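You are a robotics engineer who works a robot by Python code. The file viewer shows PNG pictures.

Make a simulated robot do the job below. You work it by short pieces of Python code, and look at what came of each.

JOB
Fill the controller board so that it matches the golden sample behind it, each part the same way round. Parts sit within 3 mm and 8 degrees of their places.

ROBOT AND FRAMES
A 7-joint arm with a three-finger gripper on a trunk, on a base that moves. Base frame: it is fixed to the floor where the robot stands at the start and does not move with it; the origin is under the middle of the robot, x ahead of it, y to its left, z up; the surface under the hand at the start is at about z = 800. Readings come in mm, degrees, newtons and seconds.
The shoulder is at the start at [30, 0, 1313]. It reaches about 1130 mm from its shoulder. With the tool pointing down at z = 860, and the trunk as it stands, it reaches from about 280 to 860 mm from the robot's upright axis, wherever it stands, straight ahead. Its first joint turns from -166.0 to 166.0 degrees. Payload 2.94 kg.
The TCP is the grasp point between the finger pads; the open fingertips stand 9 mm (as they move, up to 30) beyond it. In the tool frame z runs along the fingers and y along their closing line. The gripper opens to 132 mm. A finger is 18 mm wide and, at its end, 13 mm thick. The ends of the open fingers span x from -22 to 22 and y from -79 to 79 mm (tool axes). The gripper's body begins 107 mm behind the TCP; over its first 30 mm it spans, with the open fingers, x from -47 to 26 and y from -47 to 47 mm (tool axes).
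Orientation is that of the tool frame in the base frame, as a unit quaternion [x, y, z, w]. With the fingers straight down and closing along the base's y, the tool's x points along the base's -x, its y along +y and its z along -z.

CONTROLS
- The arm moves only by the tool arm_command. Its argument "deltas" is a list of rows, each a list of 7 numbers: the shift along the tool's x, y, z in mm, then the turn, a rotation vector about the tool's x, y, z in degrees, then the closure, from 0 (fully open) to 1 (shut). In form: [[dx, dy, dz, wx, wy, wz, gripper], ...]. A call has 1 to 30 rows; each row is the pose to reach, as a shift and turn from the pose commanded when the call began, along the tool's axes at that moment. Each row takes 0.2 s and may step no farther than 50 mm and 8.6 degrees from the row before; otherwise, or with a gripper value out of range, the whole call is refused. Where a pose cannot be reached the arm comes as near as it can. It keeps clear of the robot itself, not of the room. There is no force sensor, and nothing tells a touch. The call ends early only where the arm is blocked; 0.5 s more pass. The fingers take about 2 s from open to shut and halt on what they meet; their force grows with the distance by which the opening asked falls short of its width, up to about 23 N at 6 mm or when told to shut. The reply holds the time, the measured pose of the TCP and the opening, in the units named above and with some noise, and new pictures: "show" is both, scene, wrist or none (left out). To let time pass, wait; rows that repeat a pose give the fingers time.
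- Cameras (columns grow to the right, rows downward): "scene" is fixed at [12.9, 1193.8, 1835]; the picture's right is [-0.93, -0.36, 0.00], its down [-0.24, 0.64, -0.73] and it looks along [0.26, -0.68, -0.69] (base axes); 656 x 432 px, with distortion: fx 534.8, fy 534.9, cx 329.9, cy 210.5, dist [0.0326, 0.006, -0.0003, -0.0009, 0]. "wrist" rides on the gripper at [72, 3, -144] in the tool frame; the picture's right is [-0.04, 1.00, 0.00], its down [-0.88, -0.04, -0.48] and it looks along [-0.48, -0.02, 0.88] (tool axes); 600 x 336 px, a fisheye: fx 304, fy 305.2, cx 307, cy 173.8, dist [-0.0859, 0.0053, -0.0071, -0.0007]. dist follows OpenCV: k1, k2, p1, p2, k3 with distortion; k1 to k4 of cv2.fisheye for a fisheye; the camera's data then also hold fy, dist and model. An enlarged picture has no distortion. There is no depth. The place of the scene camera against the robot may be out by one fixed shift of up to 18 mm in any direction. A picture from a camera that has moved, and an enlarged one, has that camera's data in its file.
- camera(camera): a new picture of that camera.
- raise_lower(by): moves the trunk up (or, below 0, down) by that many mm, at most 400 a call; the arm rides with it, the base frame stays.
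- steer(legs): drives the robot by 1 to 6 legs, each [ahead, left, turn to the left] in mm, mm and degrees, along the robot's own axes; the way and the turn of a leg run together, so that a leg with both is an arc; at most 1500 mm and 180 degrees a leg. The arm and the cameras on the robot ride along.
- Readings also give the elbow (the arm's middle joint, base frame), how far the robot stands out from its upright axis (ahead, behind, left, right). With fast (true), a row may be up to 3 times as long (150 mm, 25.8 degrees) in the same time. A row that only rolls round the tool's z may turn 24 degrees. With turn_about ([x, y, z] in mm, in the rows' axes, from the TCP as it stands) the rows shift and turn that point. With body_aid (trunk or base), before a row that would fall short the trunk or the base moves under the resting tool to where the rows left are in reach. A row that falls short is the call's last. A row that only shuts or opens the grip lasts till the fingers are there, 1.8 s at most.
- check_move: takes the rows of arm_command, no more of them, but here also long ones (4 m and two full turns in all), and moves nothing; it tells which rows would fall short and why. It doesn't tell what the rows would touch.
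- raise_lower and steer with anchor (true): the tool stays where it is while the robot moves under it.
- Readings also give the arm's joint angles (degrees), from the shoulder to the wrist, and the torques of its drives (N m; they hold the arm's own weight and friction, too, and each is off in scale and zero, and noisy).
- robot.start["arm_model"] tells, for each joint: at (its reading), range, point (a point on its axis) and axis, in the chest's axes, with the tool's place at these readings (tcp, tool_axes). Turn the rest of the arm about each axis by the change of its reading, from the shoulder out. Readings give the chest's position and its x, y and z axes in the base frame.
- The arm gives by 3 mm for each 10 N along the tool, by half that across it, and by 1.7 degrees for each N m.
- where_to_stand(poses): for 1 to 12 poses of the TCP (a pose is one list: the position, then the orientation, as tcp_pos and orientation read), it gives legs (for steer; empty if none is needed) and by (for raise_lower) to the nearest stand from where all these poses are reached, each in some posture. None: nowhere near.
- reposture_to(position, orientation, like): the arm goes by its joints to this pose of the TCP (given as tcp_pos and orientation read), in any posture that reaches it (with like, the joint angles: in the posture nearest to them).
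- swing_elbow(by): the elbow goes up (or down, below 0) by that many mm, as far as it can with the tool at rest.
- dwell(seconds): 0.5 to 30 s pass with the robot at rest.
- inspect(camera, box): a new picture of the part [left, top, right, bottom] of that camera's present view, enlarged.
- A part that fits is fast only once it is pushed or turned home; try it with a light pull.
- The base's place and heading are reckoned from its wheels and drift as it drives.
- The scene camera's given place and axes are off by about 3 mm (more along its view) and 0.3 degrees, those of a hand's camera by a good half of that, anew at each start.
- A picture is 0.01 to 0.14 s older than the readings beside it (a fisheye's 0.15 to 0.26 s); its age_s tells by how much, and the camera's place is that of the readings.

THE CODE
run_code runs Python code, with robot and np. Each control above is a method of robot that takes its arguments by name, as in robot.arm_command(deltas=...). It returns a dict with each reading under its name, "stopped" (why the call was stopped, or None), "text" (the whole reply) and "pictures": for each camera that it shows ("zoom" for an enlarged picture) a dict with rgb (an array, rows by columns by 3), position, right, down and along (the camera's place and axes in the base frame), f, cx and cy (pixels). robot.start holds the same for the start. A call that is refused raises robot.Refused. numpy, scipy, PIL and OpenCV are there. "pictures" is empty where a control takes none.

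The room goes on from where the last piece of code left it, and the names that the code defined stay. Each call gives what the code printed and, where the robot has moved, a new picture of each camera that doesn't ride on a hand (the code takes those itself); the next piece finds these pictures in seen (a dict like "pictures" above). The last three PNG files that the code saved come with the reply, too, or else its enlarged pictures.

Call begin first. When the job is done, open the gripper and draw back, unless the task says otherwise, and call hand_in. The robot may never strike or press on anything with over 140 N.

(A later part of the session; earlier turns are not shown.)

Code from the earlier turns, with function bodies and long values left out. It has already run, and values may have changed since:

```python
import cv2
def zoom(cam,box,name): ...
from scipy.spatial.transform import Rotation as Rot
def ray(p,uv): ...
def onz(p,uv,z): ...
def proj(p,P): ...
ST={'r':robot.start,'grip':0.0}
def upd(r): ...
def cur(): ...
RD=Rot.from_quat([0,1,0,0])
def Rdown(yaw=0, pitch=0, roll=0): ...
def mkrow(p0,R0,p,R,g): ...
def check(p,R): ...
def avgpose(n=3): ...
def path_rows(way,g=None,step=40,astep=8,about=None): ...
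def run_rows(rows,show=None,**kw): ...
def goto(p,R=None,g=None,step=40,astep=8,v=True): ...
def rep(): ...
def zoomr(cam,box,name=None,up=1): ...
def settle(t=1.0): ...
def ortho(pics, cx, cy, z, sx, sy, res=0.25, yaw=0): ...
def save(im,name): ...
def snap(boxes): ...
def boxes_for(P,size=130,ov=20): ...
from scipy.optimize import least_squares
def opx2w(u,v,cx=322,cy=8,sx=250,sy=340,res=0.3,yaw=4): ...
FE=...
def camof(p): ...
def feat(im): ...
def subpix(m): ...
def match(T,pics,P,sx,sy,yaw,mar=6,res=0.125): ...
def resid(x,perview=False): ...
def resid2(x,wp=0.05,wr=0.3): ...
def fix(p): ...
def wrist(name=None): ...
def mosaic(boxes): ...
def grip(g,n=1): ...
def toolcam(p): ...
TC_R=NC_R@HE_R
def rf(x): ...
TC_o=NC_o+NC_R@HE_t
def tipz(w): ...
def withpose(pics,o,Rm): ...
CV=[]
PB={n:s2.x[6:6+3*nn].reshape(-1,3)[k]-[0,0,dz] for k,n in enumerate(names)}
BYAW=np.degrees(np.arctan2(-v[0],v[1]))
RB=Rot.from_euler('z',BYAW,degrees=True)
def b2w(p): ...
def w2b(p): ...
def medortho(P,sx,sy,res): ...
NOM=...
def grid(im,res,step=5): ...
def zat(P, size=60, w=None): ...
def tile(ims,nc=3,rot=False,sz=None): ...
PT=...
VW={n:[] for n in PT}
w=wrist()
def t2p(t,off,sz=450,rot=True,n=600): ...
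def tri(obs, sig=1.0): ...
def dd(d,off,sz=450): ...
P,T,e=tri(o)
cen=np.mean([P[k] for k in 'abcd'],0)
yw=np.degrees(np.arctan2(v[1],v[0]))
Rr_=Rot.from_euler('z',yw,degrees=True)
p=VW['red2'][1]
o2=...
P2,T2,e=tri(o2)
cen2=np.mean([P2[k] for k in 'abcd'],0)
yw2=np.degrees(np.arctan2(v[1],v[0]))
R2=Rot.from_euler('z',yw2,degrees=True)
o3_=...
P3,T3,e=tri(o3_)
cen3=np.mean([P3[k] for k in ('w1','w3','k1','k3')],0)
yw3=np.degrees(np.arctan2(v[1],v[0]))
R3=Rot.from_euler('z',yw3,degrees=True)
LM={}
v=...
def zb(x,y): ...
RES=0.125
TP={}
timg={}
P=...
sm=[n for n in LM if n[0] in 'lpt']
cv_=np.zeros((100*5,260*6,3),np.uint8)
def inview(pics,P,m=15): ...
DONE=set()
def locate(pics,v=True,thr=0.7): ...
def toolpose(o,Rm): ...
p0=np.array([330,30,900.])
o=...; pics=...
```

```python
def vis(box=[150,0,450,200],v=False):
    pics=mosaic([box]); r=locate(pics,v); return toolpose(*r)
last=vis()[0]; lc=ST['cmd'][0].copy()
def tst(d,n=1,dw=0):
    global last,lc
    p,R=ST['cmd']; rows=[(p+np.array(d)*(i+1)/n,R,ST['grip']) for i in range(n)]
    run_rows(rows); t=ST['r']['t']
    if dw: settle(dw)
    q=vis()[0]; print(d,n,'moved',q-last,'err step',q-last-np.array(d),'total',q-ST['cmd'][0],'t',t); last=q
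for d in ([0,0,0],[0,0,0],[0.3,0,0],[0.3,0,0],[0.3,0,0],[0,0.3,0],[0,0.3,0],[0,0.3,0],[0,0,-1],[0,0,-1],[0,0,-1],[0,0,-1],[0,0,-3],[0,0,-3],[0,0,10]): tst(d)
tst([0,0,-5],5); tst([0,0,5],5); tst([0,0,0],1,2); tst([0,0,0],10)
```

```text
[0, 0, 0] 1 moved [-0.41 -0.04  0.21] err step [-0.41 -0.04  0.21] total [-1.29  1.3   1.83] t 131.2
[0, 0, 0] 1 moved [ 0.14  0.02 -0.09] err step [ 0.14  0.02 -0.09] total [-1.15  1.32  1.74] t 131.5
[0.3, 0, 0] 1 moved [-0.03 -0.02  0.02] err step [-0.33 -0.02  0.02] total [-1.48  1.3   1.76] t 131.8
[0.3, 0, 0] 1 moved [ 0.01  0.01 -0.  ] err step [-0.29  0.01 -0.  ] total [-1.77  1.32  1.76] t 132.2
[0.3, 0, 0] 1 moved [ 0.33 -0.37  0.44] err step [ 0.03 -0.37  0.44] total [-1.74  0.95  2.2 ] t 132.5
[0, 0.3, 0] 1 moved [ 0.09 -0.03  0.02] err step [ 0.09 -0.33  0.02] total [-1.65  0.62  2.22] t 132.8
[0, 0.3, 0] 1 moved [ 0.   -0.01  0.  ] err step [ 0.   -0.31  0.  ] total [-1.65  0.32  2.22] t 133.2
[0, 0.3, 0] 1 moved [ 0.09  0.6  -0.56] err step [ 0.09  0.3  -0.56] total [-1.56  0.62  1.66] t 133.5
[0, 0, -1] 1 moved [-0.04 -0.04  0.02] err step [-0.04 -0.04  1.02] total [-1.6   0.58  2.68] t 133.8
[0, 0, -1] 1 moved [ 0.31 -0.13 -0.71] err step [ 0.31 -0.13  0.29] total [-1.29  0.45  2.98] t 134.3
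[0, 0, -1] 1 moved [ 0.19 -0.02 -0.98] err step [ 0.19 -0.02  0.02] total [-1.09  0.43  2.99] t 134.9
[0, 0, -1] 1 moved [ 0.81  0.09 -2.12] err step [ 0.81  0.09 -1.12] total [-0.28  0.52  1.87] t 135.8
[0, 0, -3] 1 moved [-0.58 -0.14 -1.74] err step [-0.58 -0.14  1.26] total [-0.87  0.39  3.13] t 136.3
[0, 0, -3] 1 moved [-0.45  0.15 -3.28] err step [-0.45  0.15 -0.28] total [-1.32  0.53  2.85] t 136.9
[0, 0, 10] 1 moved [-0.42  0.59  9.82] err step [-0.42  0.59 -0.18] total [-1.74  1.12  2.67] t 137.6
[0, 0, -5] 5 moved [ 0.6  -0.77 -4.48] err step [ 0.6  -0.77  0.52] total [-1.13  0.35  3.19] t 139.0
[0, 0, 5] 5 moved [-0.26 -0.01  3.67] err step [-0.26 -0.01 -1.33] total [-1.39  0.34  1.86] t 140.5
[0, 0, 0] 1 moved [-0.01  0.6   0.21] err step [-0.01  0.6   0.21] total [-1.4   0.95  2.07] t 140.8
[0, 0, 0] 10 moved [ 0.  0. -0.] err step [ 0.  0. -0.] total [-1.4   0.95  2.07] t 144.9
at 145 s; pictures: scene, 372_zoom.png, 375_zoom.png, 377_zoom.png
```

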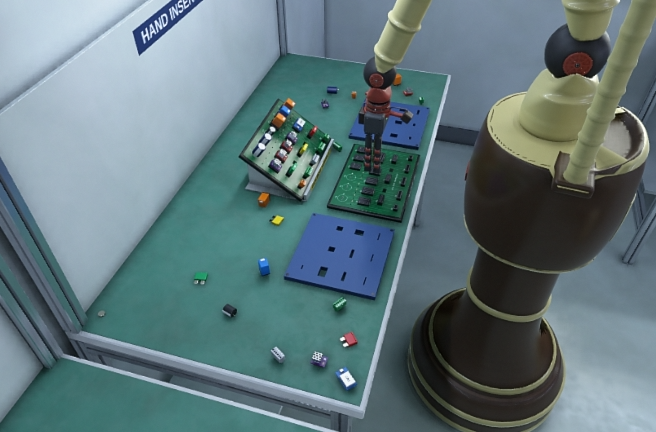

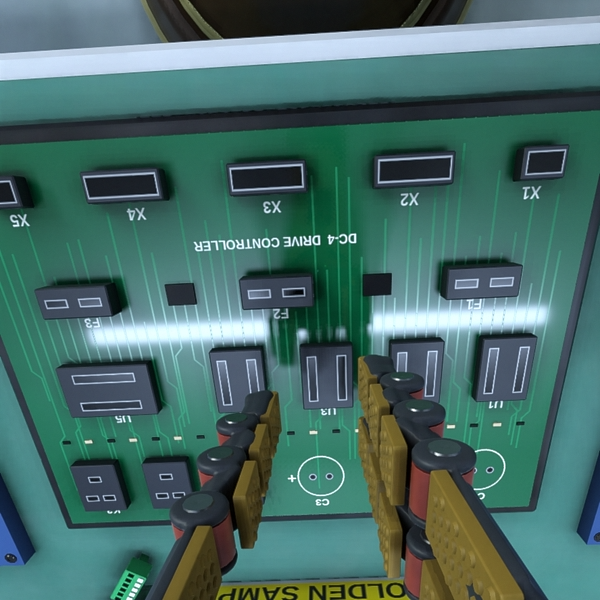

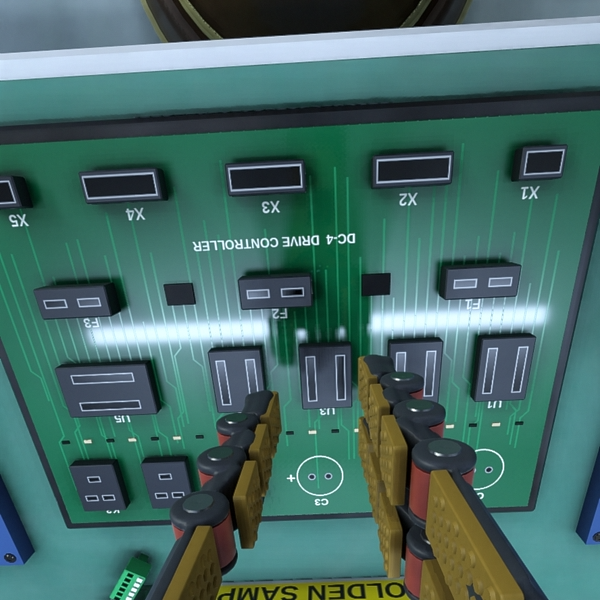

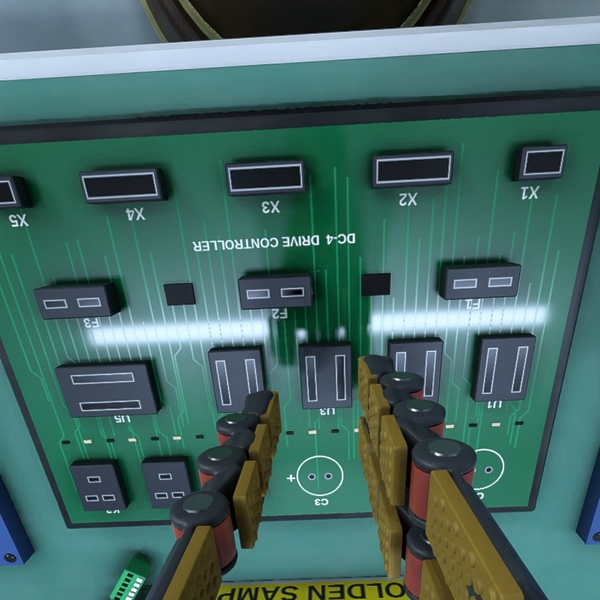

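```python
from scipy.ndimage import map_coordinates
def rect(x,y,sx,sy,z,tr=0.4):
    a,b=sx/2,sy/2
    return [((x-a+tr,y-b,z),(x+a-tr,y-b,z)),((x-a+tr,y+b,z),(x+a-tr,y+b,z)),((x-a,y-b+tr,z),(x-a,y+b-tr,z)),((x+a,y-b+tr,z),(x+a,y+b-tr,z))]
def circ(x,y,r,z,n=16):
    t=np.linspace(0,2*np.pi,n+1); P=np.stack([x+r*np.cos(t),y+r*np.sin(t),np.full(n+1,z)],1); return [(P[i],P[i+1]) for i in range(n)]
def box(x,y,sx,sy,z0,z1): return (np.array([x-sx/2,y-sy/2,z0]),np.array([x+sx/2,y+sy/2,z1]))
def samp(segs,ds=0.6):
    P=[];T=[]
    for a,b in segs:
        a=np.array(a,float);b=np.array(b,float);L=np.linalg.norm(b-a);n=max(1,int(round(L/ds)))
        for i in range(n): P.append(a+(b-a)*(i+0.5)/n);T.append((b-a)/L)
    return np.array(P),np.array(T)
def hits(o,P,boxes,eps=0.15):
    d=o-P; m=np.zeros(len(P),bool); d=np.where(abs(d)<1e-9,1e-9,d)
    for lo,hi in boxes:
        t1=(lo+eps-P)/d;t2=(hi-eps-P)/d
        tn=np.minimum(t1,t2).max(1);tf=np.maximum(t1,t2).min(1); m|=(tn<tf)&(tf>0)&(tn<1)
    return m
def fingerboxes(w):
    e=tipz(w); h=w/2-0.3; out=[]
    for (x0,x1,s) in ((-9.5,9.5,-1),(3.5,22.5,1),(-22.5,-3.5,1)):
        ys=sorted((s*h,s*(h+19))); out.append((np.array([x0,ys[0],-60]),np.array([x1,ys[1],e+0.3])))
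    return out
def m_driver(p=None):
    z=10.4;s=rect(0,0,32,24,z)+circ(-11,-5.1,2.3,z+2)+rect(-11,5,4,5.6,z+1.2)
    for y in (-7.4,-3.7,0,3.7,7.4): s+=rect(4,y,18,1.2,z+14,0.2)
    return dict(segs=s,boxes=[box(0,0,32,24,6,z),box(4,0,18,16,z,z+14)])
def m_term(n):
    H=22;s=[]
    for k in range(n):
        y=(k-(n-1)/2)*5.08; s+=rect(-4.3,y,3.2,3.2,H+0.9)+rect(2.6,y,3.8,3.4,H)
    return dict(segs=s+rect(0,0,15,n*5.08+0.5,H-0.3,1),boxes=[box(0,0,15,n*5.08+0.5,8,H-0.3)])
def m_relay():
    H=40
    return dict(segs=rect(-8.3,0,6,10,H+1,0.7)+rect(0,0,27,21,H-0.5,1.5),boxes=[box(0,0,27,21,7,H-0.5)])
MOD={'driver':m_driver(),'t3':m_term(3),'t6':m_term(6),'relay':m_relay()}
def grads(p,sg=1.2):
    k=('g',sg)
    if k not in p:
        f=cv2.GaussianBlur(p['rgb'].astype(np.float32),(0,0),sg)
        p[k]=(cv2.Sobel(f,cv2.CV_32F,1,0)/8,cv2.Sobel(f,cv2.CV_32F,0,1)/8)
    return p[k]
def gsample(p,uv,nrm,sg=1.2):
    gx,gy=grads(p,sg); sh=uv.shape[:-1]; u=uv[...,0].reshape(-1,sh[-1]).astype(np.float32); v=uv[...,1].reshape(-1,sh[-1]).astype(np.float32)
    a=cv2.remap(gx,u,v,cv2.INTER_LINEAR).reshape(*sh,3); b=cv2.remap(gy,u,v,cv2.INTER_LINEAR).reshape(*sh,3)
    return np.linalg.norm(a*nrm[...,0:1]+b*nrm[...,1:2],axis=-1)
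def visible(M,pos,R,p):
    oc=R.inv().apply(p['position']-pos)
    segs=list(M['segs'])+(M['dyn'](oc) if 'dyn' in M else [])
    P,T=samp(segs); m=~hits(oc,P,M['boxes'])
    if 'vis' in M: m&=M['vis'](oc,P)
    if 'gw' in p:
        tp,tR=toolpose(*camof(p)); m&=~hits(TC_o,tR.inv().apply(pos+R.apply(P)-tp),fingerboxes(p['gw']),0)
    uv=proj(p,pos+R.apply(P)); h,w=p['rgb'].shape[:2]; m&=(uv[:,0]>5)&(uv[:,0]<w-5)&(uv[:,1]>5)&(uv[:,1]<h-5)
    return P[m],T[m]
def normals(p,pos,R,P,T):
    uv=proj(p,pos+R.apply(P)); t=proj(p,pos+R.apply(P+T*0.1))-uv; t/=np.linalg.norm(t,axis=1,keepdims=True)+1e-9
    return uv,np.stack([-t[:,1],t[:,0]],1)
def coarse(M,p,pos,R,rng=4,yr=6,st=0.3,ys=1.5,ax=None):
    ax=np.eye(3) if ax is None else ax
    best=(-1,); g=np.arange(-rng,rng+1e-6,st); D=np.stack(np.meshgrid(g,g),-1).reshape(-1,2)@ax[:2]
    sg=max(1.2,round(0.25*p['f']/np.linalg.norm(pos-p['position']),1))
    for a in np.arange(-yr,yr+1e-6,ys):
        Ra=Rot.from_rotvec(ax[2]*a,degrees=True)*R; P,T=visible(M,pos,Ra,p); uv,nr=normals(p,pos,Ra,P,T)
        W=(pos+Ra.apply(P))[None]+D[:,None]; U=proj(p,W.reshape(-1,3)).reshape(len(D),-1,2)
        sc=np.sqrt(np.minimum(gsample(p,U,nr[None],sg),15)).mean(1); i=sc.argmax()
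        if sc[i]>best[0]: best=(sc[i],pos+D[i],Ra)
    return best[1],best[2],best[0]
def refine(M,pics,pos,R,sig=(10,10,0.01,0.01,0.01,10),ax=None,rs=(0.8,0.5,0.35,0.3),v=True,free=0):
    ax=np.eye(3) if ax is None else ax
    x=np.zeros(6+3*len(pics)); sig=np.r_[sig,[max(free,1e-3)]*(3*len(pics))]
    def ps(x): return pos+x[:3]@ax,Rot.from_rotvec(x[3:6]@ax,degrees=True)*R
    for r in rs:
        q,Rq=ps(x); data=[]
        for k,p in enumerate(pics):
            qq=q-x[6+3*k:9+3*k]
            P,T=visible(M,qq,Rq,p)
            if len(P)<3: continue
            uv,nr=normals(p,qq,Rq,P,T); sc=p['f']/np.linalg.norm(q-p['position'])
            s=np.linspace(-r*sc,r*sc,25); G=gsample(p,uv[:,None]+nr[:,None]*s[None,:,None],nr[:,None])
            j=(G*np.exp(-0.5*(s/(r*sc))**2)).argmax(1); ok=(j>0)&(j<24); j=np.clip(j,1,23); i=np.arange(len(j))
            a,b,c=G[i,j-1],G[i,j],G[i,j+1]; off=s[j]+np.clip(0.5*(a-c)/np.minimum(a-2*b+c,-1e-6),-1,1)*(s[1]-s[0]); ok&=b>1.5
            data.append((k,p,P[ok],(uv+nr*off[:,None])[ok],nr[ok],np.sqrt(np.minimum(b[ok],12)/12)/sc,len(P)))
        def f(x):
            q,Rq=ps(x)
            return np.concatenate([((proj(p,q-x[6+3*k:9+3*k]+Rq.apply(P))-U)*nr).sum(1)*w/0.15 for k,p,P,U,nr,w,_ in data])
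        def fr(x):
            e=f(x); return np.r_[np.sign(e)*np.sqrt(np.log1p(e**2))*0.35,x/sig]
        x=least_squares(fr,x,x_scale=np.minimum(sig,1),diff_step=None).x
    e=f(x)*0.15; q,Rq=ps(x)
    if v: print('fit n %d/%d med %.3f'%(len(e),sum(d[-1] for d in data),np.median(abs(e))),'d',x[:6])
    ST['viewshift']=x[6:].reshape(-1,3)
    return q,Rq
def overlay(M,p,pos,R,col=(255,0,255),im=None):
    im=(p['rgb'] if im is None else im).copy(); P,T=visible(M,pos,R,p)
    for u in proj(p,pos+R.apply(P)): cv2.circle(im,(int(round(u[0]*16)),int(round(u[1]*16))),16,col,-1,cv2.LINE_AA,4)
    return im
def Rz(a): return Rot.from_euler('z',a,degrees=True)
def yawof(R): v=R.apply([1,0,0]); return np.degrees(np.arctan2(v[1],v[0]))
ZT=799.4
ims=[]
for n,m,c,y in (('red2','driver',cen,yw),('orel2','relay',cen2,yw2),('g3','t3',cen3+R3.apply([0.8,0,0]),yw3)):
    for k in (0,2,3):
        p=VW[n][k]; q,Rq,sc=coarse(MOD[m],p,np.r_[c[:2],ZT],Rz(y)); q,Rq=refine(MOD[m],[p],q,Rq); print(n,q,yawof(Rq),sc)
        ims.append(overlay(MOD[m],p,q,Rq))
save(tile(ims,3,True),'o.png')
```

```text
fit n 524/524 med 0.051 d [ 0.15  0.09 -0.    0.    0.    0.07]
red2 [ 359.53 -493.88  799.4 ] -148.4459592289499 3.6838717239286827
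fit n 496/496 med 0.058 d [-0.15 -0.16  0.    0.    0.    0.13]
red2 [ 360.73 -494.43  799.4 ] -148.3855278148997 3.7395735563188626
fit n 475/475 med 0.076 d [ 0.12 -0.01  0.    0.   -0.    0.18]
red2 [ 360.7  -494.28  799.4 ] -148.32874112243755 3.8633593737284326
fit n 184/184 med 0.070 d [-0.14 -0.05 -0.    0.   -0.   -0.61]
orel2 [ 416.49 -543.41  799.4 ] -136.72738419191197 3.675789187141242
fit n 171/184 med 0.050 d [-0.02 -0.2   0.    0.   -0.   -0.73]
orel2 [ 417.8  -544.46  799.4 ] -136.84365528736097 3.3783430573257136
fit n 176/184 med 0.040 d [-0.05  0.26  0.    0.   -0.   -0.13]
orel2 [ 417.48 -543.7   799.4 ] -136.2448703537507 3.408725397731502
fit n 192/192 med 0.061 d [-0.12  0.28 -0.   -0.   -0.   -0.47]
g3 [ 301.28 -452.11  799.4 ] -157.12787211244066 3.657915255317461
fit n 192/192 med 0.051 d [-0.11 -0.02 -0.   -0.    0.   -0.47]
g3 [ 302.48 -452.41  799.4 ] -157.1191364177038 3.4426921946932763
fit n 192/192 med 0.103 d [ 0.07  0.01 -0.   -0.    0.   -0.28]
g3 [ 302.36 -452.69  799.4 ] -156.9345000698944 3.2874087597187067
at 145 s; pictures: o.png
```

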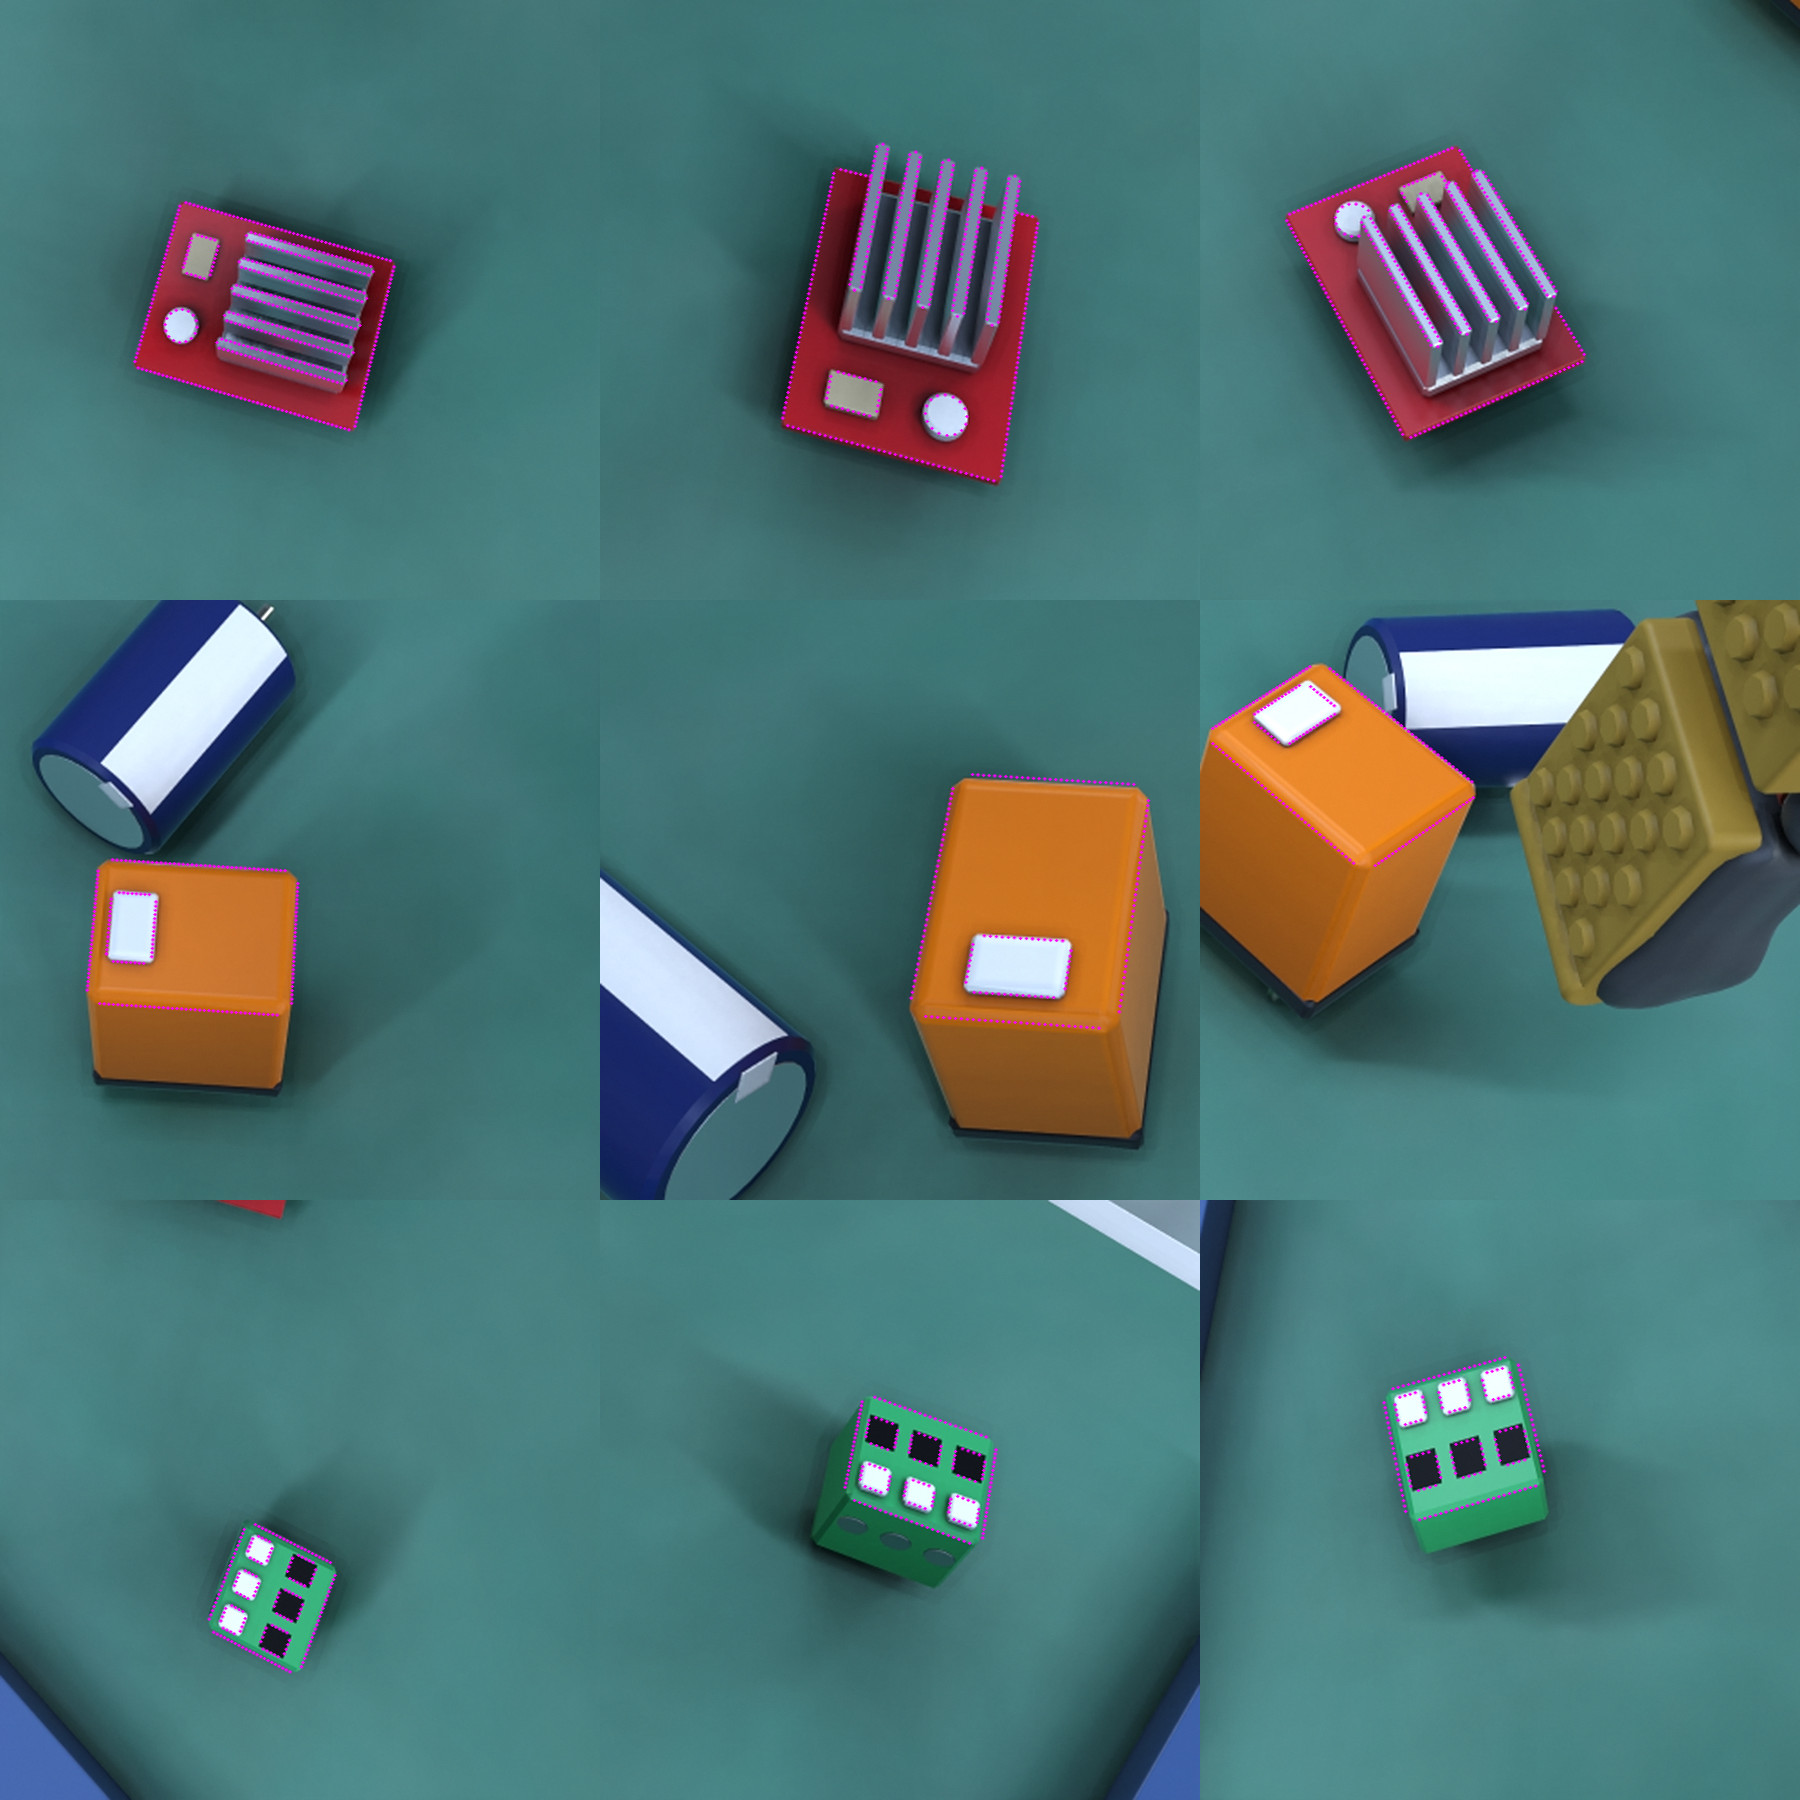

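```python
def G(w): return float(np.clip(1-w/132.0,0,1))
def zpic(P,size=60):
    p=zat(P,size); p['gw']=ST['r']['gripper_width']; return p
def tool_from(p): return toolpose(*camof(p))
def wrap(a): return (a+180)%360-180
def cyaw():
    v=ST['cmd'][1].apply([0,1,0]); return np.degrees(np.arctan2(-v[0],v[1]))
def travel(p,yaw,g=None,zs=950,pitch=0):
    # up, across (turning the wrist within its range), down
    p=np.array(p,float); p0,R0=ST['cmd']; q1=lambda P:np.degrees(np.arctan2(P[1],P[0]+129))
    rel0=wrap(cyaw()-q1(p0)); rel1=wrap(yaw-q1(p))
    assert abs(rel1)<168,('wrist',rel1)
    way=[]; z=max(zs,p[2])
    if p0[2]<z-1: way.append((np.r_[p0[:2],z],R0))
    z0=max(p0[2],z)
    n=int(max(1,np.ceil(np.linalg.norm((p-p0)[:2])/40),np.ceil(abs(rel1-rel0+q1(p)-q1(p0))/7.5)))
    Rt0=Rdown(cyaw()).inv()*R0; rv=(Rt0.inv()*Rot.from_euler('y',pitch,degrees=True)).as_rotvec()
    for i in range(1,n+1):
        t=i/n; P=np.r_[p0[:2]+(p-p0)[:2]*t,z0+(z-z0)*t]
        way.append((P,Rdown(q1(P)+rel0+(rel1-rel0)*t)*Rt0*Rot.from_rotvec(rv*t)))
    if p[2]<z-1: way.append((p,way[-1][1]))
    r=run_rows(path_rows(way,g,45,8.4)); settle(0.8); return r
PART={}
def see(n,rng=4,yr=6,size=60,sig=(10,10,0.01,0.01,0.01,10),v=True):
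    a=PART[n]; M=MOD[a['m']]; p=zpic(a['pos']+a['R'].apply([0,0,a.get('h',15)]),size)
    q,Rq,sc=coarse(M,p,a['pos'],a['R'],rng,yr); q,Rq=refine(M,[p],q,Rq,sig,v=v)
    a['pos'],a['R']=q,Rq; a['pic']=p
    if v: print(n,q,'yaw %.2f'%yawof(Rq),'score %.2f'%sc)
    return p
def show(n,p=None,name='o.png'):
    a=PART[n]; p=a['pic'] if p is None else p; save(tile([p['rgb'],overlay(MOD[a['m']],p,a['pos'],a['R'])],2,True),name)
def relmove(p,R,pic,**kw):
    # move so that the tool, as seen by picture pic, comes to p,R
    tp,tR=tool_from(pic); pc,Rc=ST['cmd']
    goto(pc+(np.array(p)-tp),R*tR.inv()*Rc,v=False,**kw); settle(0.5)
def gpose(n,off,tip,w,dyaw):
    a=PART[n]; P=a['pos']+a['R'].apply([off[0],off[1],0]); P[2]=a['pos'][2]+tip+tipz(w)
    return P,Rdown(yawof(a['R'])+dyaw)
PART['red2']=dict(m='driver',pos=np.array([360.5,-494.2,ZT]),R=Rz(-148.4))
P,R=gpose('red2',(4,0),12.5,16,0)
travel(P+[0,0,40],-148.4,g=G(32)); rep()
p=see('red2'); show('red2'); print(tool_from(p)[0])
```

```text
tcp [ 354.1 -495.3  885.3] err [-2.99  1.    4.49] rot [0.08 0.14 0.2 ] w 32.8 q [47.4, 39.2, 42.9, 57.9, 0.0, 39.9, 100.6]
fit n 495/496 med 0.051 d [ 0.13  0.09 -0.    0.    0.    0.06]
red2 [ 360.23 -493.31  799.4 ] yaw -148.34 score 3.74
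[ 355.3  -495.44  885.52]
at 152 s; pictures: scene, o.png
```

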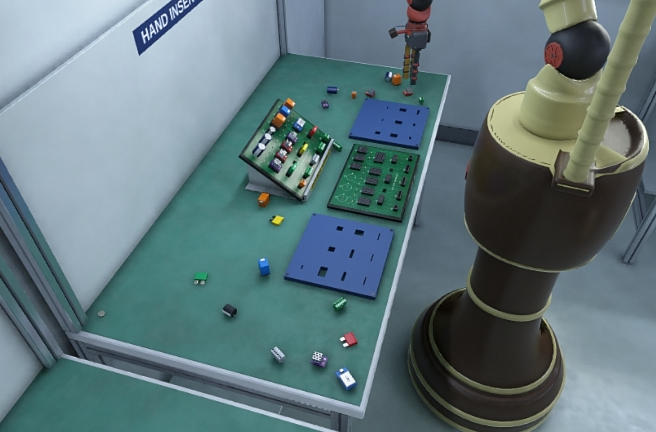

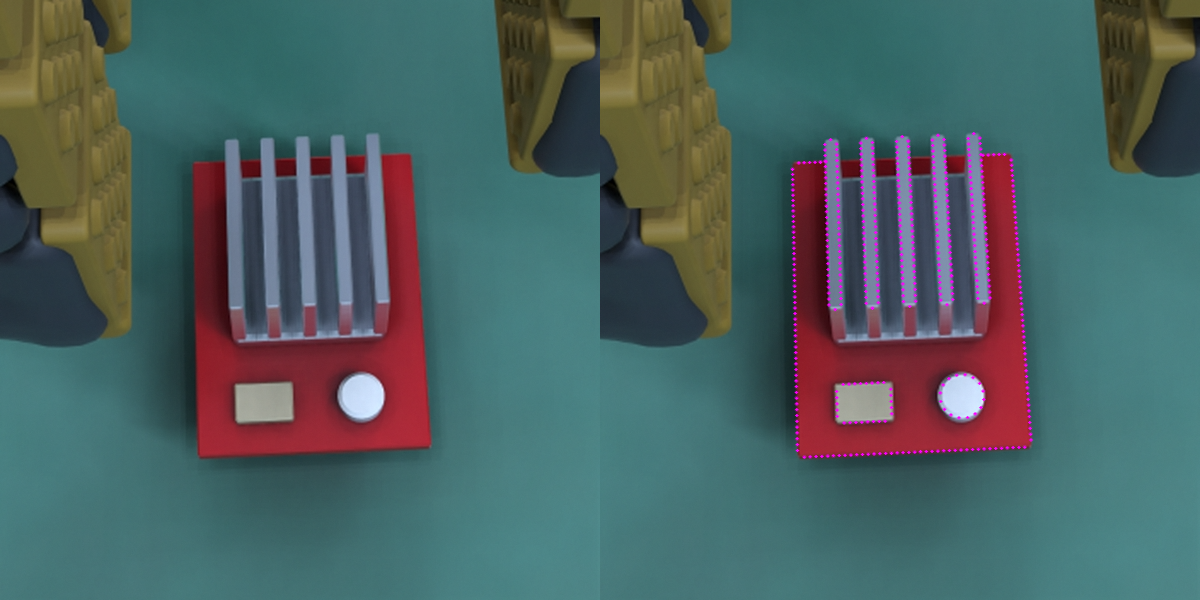

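```python
def freez(n,p=None):
    a=PART[n]; p=a['pic'] if p is None else p
    q,Rq=refine(MOD[a['m']],[p],a['pos'],a['R'],(10,10,10,0.01,0.01,10),v=False); return q-a['pos']
def inhand(n,p=None):
    a=PART[n]; p=a['pic'] if p is None else p; tp,tR=tool_from(p)
    a['hp']=tR.inv().apply(a['pos']-tp); a['hR']=tR.inv()*a['R']; return a['hp'],(a['hR']*RD.inv()).as_rotvec(degrees=True)
print('freez',freez('red2'))
P,R=gpose('red2',(4,0),12.5,16,0)
relmove(P+[0,0,16],R,p); p=see('red2',2,3); print('freez',freez('red2'),'tool',tool_from(p)[0],cur()[0])
P,R=gpose('red2',(4,0),12.5,16,0)
relmove(P,R,p); p=see('red2',2,3); print('freez',freez('red2'),'tool',tool_from(p)[0],cur()[0],'want',P); print(inhand('red2'))
pa=p
print(grip(G(9))); settle(0.5); print(ST['r']['gripper_width'])
p=see('red2',2,3); print('freez',freez('red2')); print(inhand('red2'))
a=PART['red2']; save(tile([pa['rgb'],overlay(MOD['driver'],p,a['pos'],a['R'])],2,True),'o.png')
```

```text
freez [-0.04 -0.02 -0.15]
fit n 495/496 med 0.050 d [-0.03  0.06 -0.    0.    0.   -0.05]
red2 [ 359.1  -493.45  799.4 ] yaw -148.39 score 3.66
freez [-0.15 -0.08 -0.51] tool [ 356.25 -495.63  854.64] [ 356.9 -495.1  853.8]
fit n 494/495 med 0.065 d [ 0.01  0.02 -0.   -0.    0.    0.11]
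red2 [ 361.02 -493.63  799.4 ] yaw -148.29 score 3.67
freez [-0.21 -0.12 -0.7 ] tool [ 357.22 -495.99  840.94] [ 357.2 -496.   839.5] want [ 355.7  -495.55  840.81]
(array([ 4.32, -0.3 , 41.56]), array([ 0.36, -0.21, -0.42]))
15.9
15.9
fit n 332/343 med 0.068 d [-0.24 -0.16 -0.    0.    0.    0.74]
red2 [ 360.58 -493.39  799.4 ] yaw -149.04 score 3.42
freez [-0.23 -0.12 -0.76]
(array([ 3.96, -0.35, 41.49]), array([ 0.27, -0.19,  0.34]))
at 156 s; pictures: scene, o.png
```

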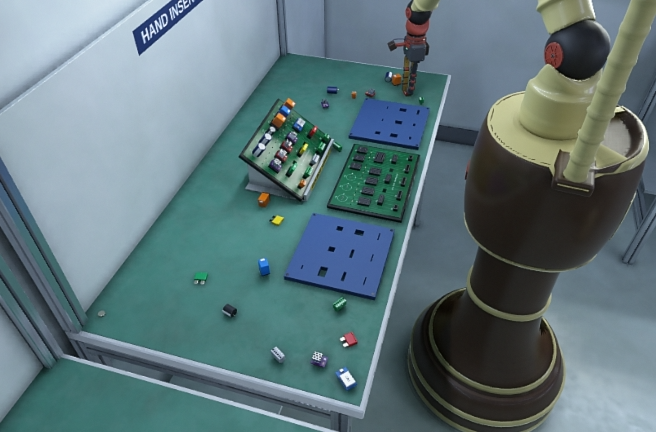

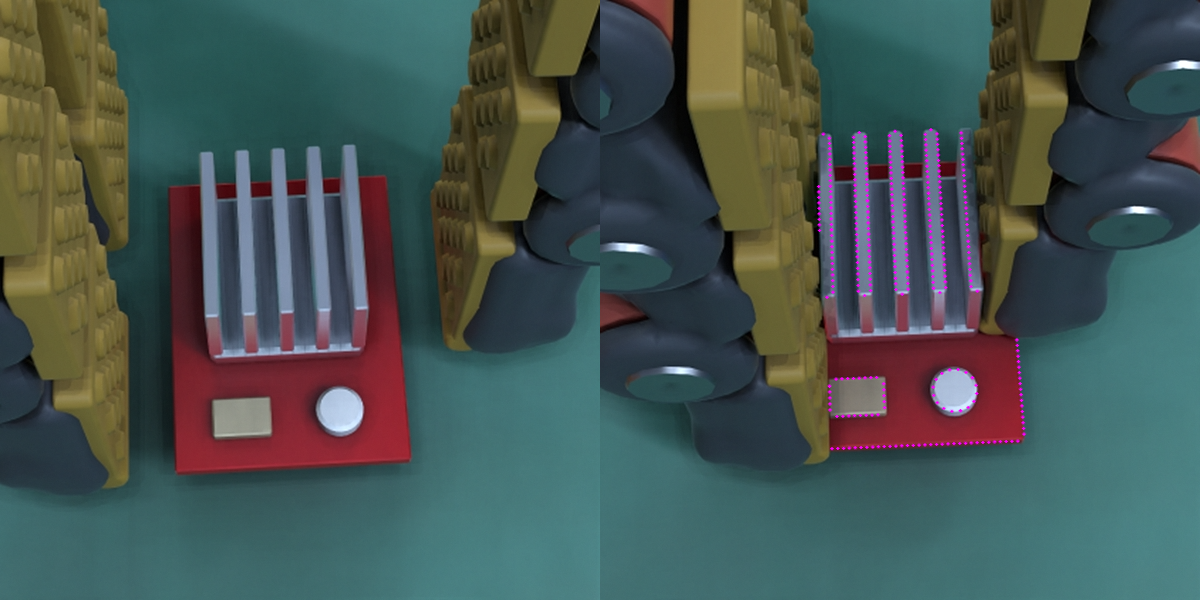

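```python
def seehand(n,sig=(2,2,0.3,0.7,0.7,3),size=60,v=True,co=0):
    a=PART[n]; M=MOD[a['m']]; w=wrist(); tp,tR=tool_from(w)
    p=zat(tp+tR.apply(a['hp']+a['hR'].apply([0,0,a.get('h',15)])),size,w); p['gw']=ST['r']['gripper_width']; tp,tR=tool_from(p)
    q,Rq=tp+tR.apply(a['hp']),tR*a['hR']; ax=tR.as_matrix().T
    if co: q,Rq,_=coarse(M,p,q,Rq,co,3,ax=ax)
    a['pos'],a['R']=refine(M,[p],q,Rq,sig,ax=ax,v=v); a['pic']=p
    r=inhand(n,p)
    if v: print('inhand',r)
    return p
def tgt(s,dz):
    x,y,z=NOM[s]; return b2w([x,y,z+zb(x,y)+dz]),RB
def toolfor(n,P,R):
    a=PART[n]; tR=R*a['hR'].inv(); return P-tR.apply(a['hp']),tR
LBOX=[150,0,450,200]
def where(n,s,v=True,box=None):
    pics=mosaic([box or LBOX]); r=locate(pics,False)
    if r is None: raise RuntimeError('no fix')
    tp,tR=toolpose(*r); a=PART[n]; ST['vt']=(tp,tR); ST['lp']=withpose(pics,*r)
    q=tp+tR.apply(a['hp']); Rq=tR*a['hR']; P,R=tgt(s,0)
    e=RB.inv().apply(q-P); er=(R.inv()*Rq).as_rotvec(degrees=True); pc,Rc=ST['cmd']
    ST['bias']=(tp-pc,tR*Rc.inv())
    if v: print(s,'off',e,'rot',er,'bias',tp-pc)
    return e,er
def put(n,s,dz,bias,dxy=(0,0),step=40,dw=0.5):
    P,R=tgt(s,dz); tp,tR=toolfor(n,P+RB.apply([dxy[0],dxy[1],0]),R)
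    goto(tp-bias[0],bias[1].inv()*tR,v=False,step=step); settle(dw)
def hover(n,s,dz=6,k=3):
    bs=[]
    put(n,s,dz+6,ST['bias']); where(n,s); bs.append(ST['bias'])
    for i in range(k):
        b=(np.mean([x[0] for x in bs],0),bs[-1][1]); put(n,s,dz+(k-1-i)*1.5,b); where(n,s); bs.append(ST['bias'])
        if i==0: bs=bs[1:]
    return (np.mean([x[0] for x in bs],0),bs[-1][1])
n='red2'; PART[n]['hp']=PART[n]['hp']+[-0.2,0,0.5]
goto(ST['cmd'][0]+[0,0,30],step=10,v=False); settle(0.5); seehand(n)
tp,tR=toolfor(n,*tgt('U2',30))
travel(tp,4.07); seehand(n); where(n,'U2')
b=hover(n,'U2',4); seehand(n); where(n,'U2')
a=PART[n]; save(tile([overlay(MOD[a['m']],a['pic'],a['pos'],a['R']),ST['lp'][0]],2,True),'o.png')
```

```text
fit n 340/353 med 0.087 d [ 0.25 -0.1   0.02  0.2   0.25  0.34]
inhand (array([ 4.01, -0.46, 42.01]), array([0.47, 0.06, 0.68]))
fit n 334/344 med 0.076 d [ 0.63  0.22  0.12 -0.4   0.02 -0.35]
inhand (array([ 4.64, -0.24, 42.13]), array([0.08, 0.08, 0.33]))
U2 off [-1.75  0.74 33.35] rot [-0.04 -0.06 -0.41] bias [-1.23  0.71  3.48]
U2 off [ 0.75 -0.72  8.85] rot [-0.05  0.03  0.08] bias [-0.41  0.09  2.33]
U2 off [-1.34  0.09  7.23] rot [-0.05  0.02  0.07] bias [-1.75  0.13  2.56]
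U2 off [-0.2   0.    5.65] rot [-0.06 -0.01  0.09] bias [-1.96  0.17  2.71]
U2 off [0.   0.52 3.94] rot [-0.04 -0.    0.08] bias [-1.89  0.7   2.58]
fit n 336/345 med 0.076 d [-0.02 -0.06  0.08  0.12  0.05 -0.07]
inhand (array([ 4.62, -0.3 , 42.22]), array([0.2 , 0.13, 0.26]))
U2 off [0.03 0.46 3.86] rot [-0.16  0.05  0.15] bias [-1.89  0.7   2.58]
at 170 s; pictures: scene, o.png
```

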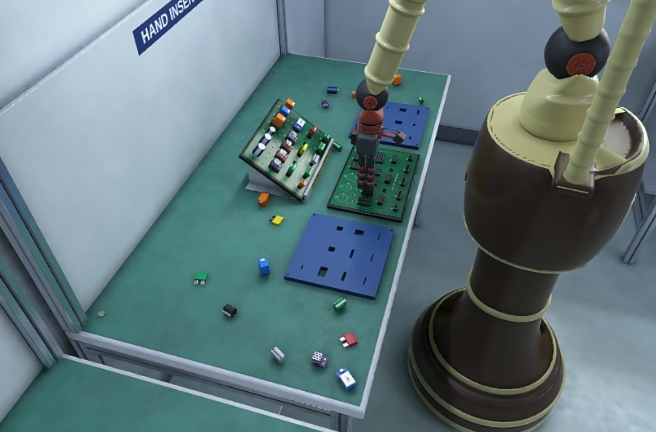

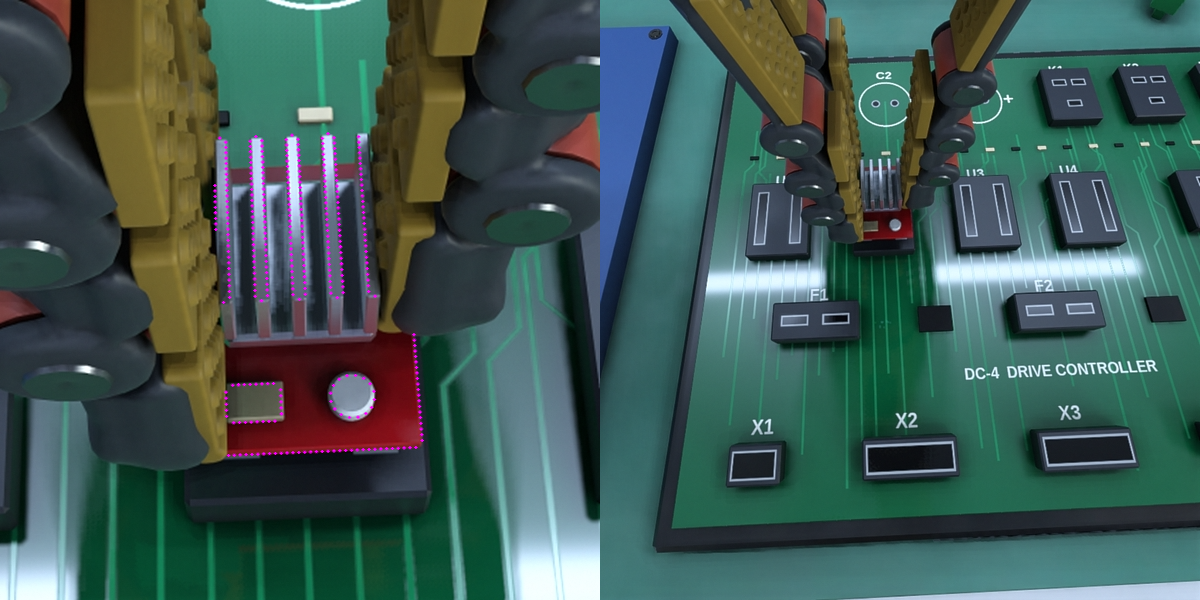

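```python
for dz in (1,-2,-4):
    put(n,'U2',dz,b,step=3); print('cmd',dz); seehand(n); e,er=where(n,'U2'); print(ST['r']['joint torques'])
    if e[2]>dz+1.3: break
a=PART[n]; save(tile([overlay(MOD[a['m']],a['pic'],a['pos'],a['R']),ST['lp'][0]],2,True),'o.png')
```

```text
cmd 1
fit n 334/345 med 0.073 d [-0.   -0.    0.08  0.01  0.04  0.02]
inhand (array([ 4.62, -0.3 , 42.29]), array([0.21, 0.17, 0.28]))
U2 off [-0.59 -0.09  0.53] rot [-0.24  0.16 -0.36] bias [-2.37  0.35  2.21]
[-0.59, -25.26, -18.46, -3.65, 0.27, -0.1, 0.17]
cmd -2
fit n 338/345 med 0.074 d [-0.01 -0.02  0.07  0.05  0.04  0.05]
inhand (array([ 4.61, -0.33, 42.36]), array([0.26, 0.21, 0.33]))
U2 off [-0.7   0.28 -2.19] rot [-0.31  0.26 -0.39] bias [-2.44  0.76  2.47]
[-0.65, -26.09, -18.76, -4.38, 0.25, -0.33, 0.19]
cmd -4
fit n 338/345 med 0.073 d [-0.01 -0.01  0.06  0.04  0.04  0.05]
inhand (array([ 4.59, -0.34, 42.42]), array([0.3 , 0.25, 0.37]))
U2 off [-0.65  0.1  -3.92] rot [ 0.19  0.16 -0.41] bias [-2.43  0.21  2.75]
[-0.52, -26.26, -18.98, -4.59, 0.36, -0.64, 0.14]
at 173 s; pictures: scene, o.png
```

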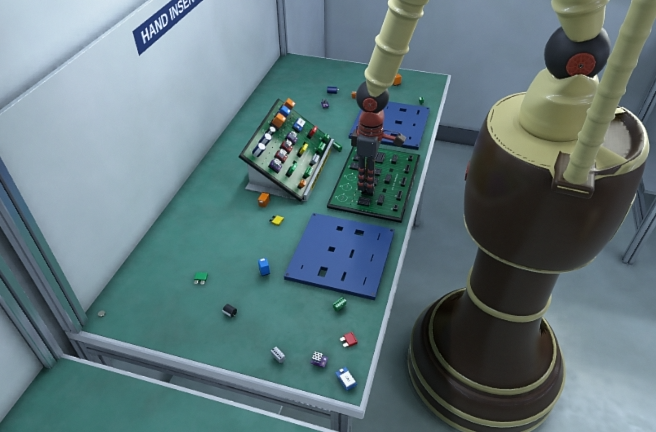

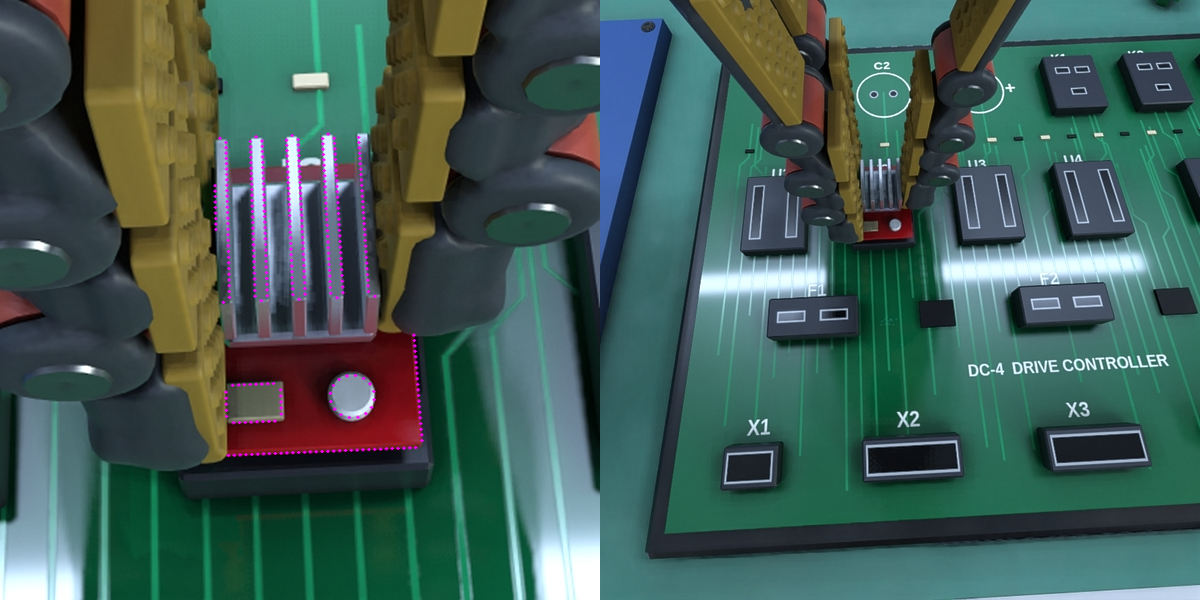

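```python
for dz in (-6,-8,-10):
    put(n,'U2',dz,b,step=3); print('cmd',dz); seehand(n); e,er=where(n,'U2'); print(ST['r']['joint torques'],cur()[0]-ST['cmd'][0])
a=PART[n]; save(tile([overlay(MOD[a['m']],a['pic'],a['pos'],a['R']),ST['lp'][0]],2,True),'o.png')
```

```text
cmd -6
fit n 336/344 med 0.075 d [ 0.03 -0.06  0.03  0.2   0.13 -0.03]
inhand (array([ 4.62, -0.4 , 42.45]), array([0.5 , 0.38, 0.35]))
U2 off [-0.62  0.08 -5.42] rot [ 0.04  0.43 -0.41] bias [-2.22  0.23  3.2 ]
[-0.29, -25.01, -18.38, -4.5, 0.04, -0.72, 0.2] [-1.82  0.13  3.01]
cmd -8
fit n 338/345 med 0.075 d [-0.01 -0.05  0.04  0.09  0.09  0.11]
inhand (array([ 4.61, -0.45, 42.49]), array([0.59, 0.47, 0.45]))
U2 off [-0.6   0.03 -5.5 ] rot [-0.12  0.44 -0.49] bias [-2.21  0.38  5.13]
[-1.28, -23.51, -16.94, -4.35, 0.48, -0.92, 0.1] [-1.76  0.33  4.97]
cmd -10
fit n 340/345 med 0.075 d [ 0.   -0.03  0.02  0.05  0.17  0.07]
inhand (array([ 4.61, -0.48, 42.5 ]), array([0.64, 0.64, 0.53]))
U2 off [-0.53 -0.02 -5.62] rot [-0.23  0.4  -0.52] bias [-2.24  0.42  6.99]
[-1.67, -20.87, -15.5, -4.35, 0.27, -1.65, 0.21] [-1.79  0.34  6.82]
at 175 s; pictures: scene, o.png
```

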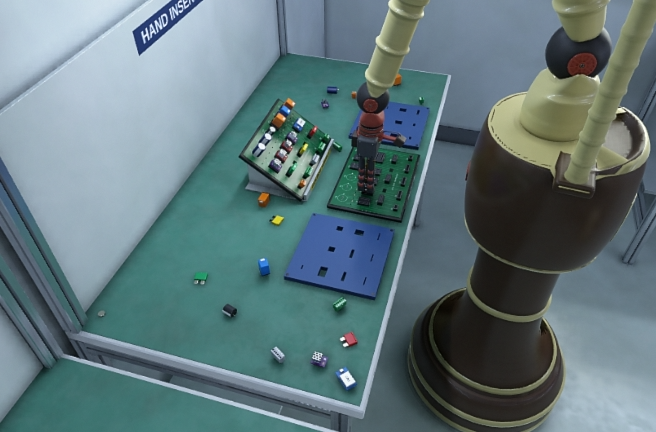

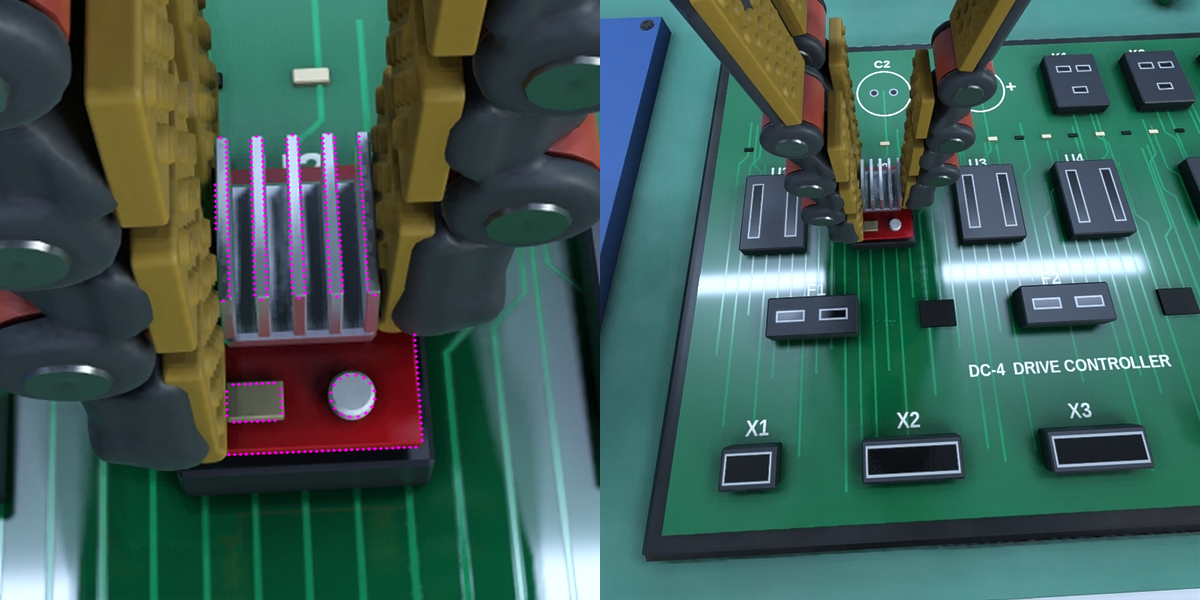

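```python
for dz in (-6,-4.5,-3.5):
    put(n,'U2',dz,b,dxy=(-0.3,0),step=3); print('cmd',dz); seehand(n,v=False); e,er=where(n,'U2'); print(ST['r']['joint torques'],cur()[0]-ST['cmd'][0])
a=PART[n]; save(tile([overlay(MOD[a['m']],a['pic'],a['pos'],a['R']),ST['lp'][0]],2,True),'o.png')
```

```text
cmd -6
U2 off [-0.51 -0.05 -5.75] rot [-0.28  0.4  -0.44] bias [-1.91  0.46  2.9 ]
[-1.31, -25.81, -18.39, -4.72, 0.39, -0.89, 0.22] [-1.46  0.37  2.69]
cmd -4.5
U2 off [-0.54 -0.05 -5.78] rot [-0.23  0.53 -0.48] bias [-1.81  0.42  1.35]
[-2.0, -28.4, -20.14, -4.82, 0.28, -0.63, 0.24] [-1.34  0.38  1.23]
cmd -3.5
U2 off [-0.53 -0.05 -5.82] rot [-0.31  0.49 -0.51] bias [-1.82  0.49  0.3 ]
[-1.97, -27.92, -20.08, -4.51, 0.49, -0.53, 0.05] [-1.34  0.4   0.18]
at 178 s; pictures: scene, o.png
```

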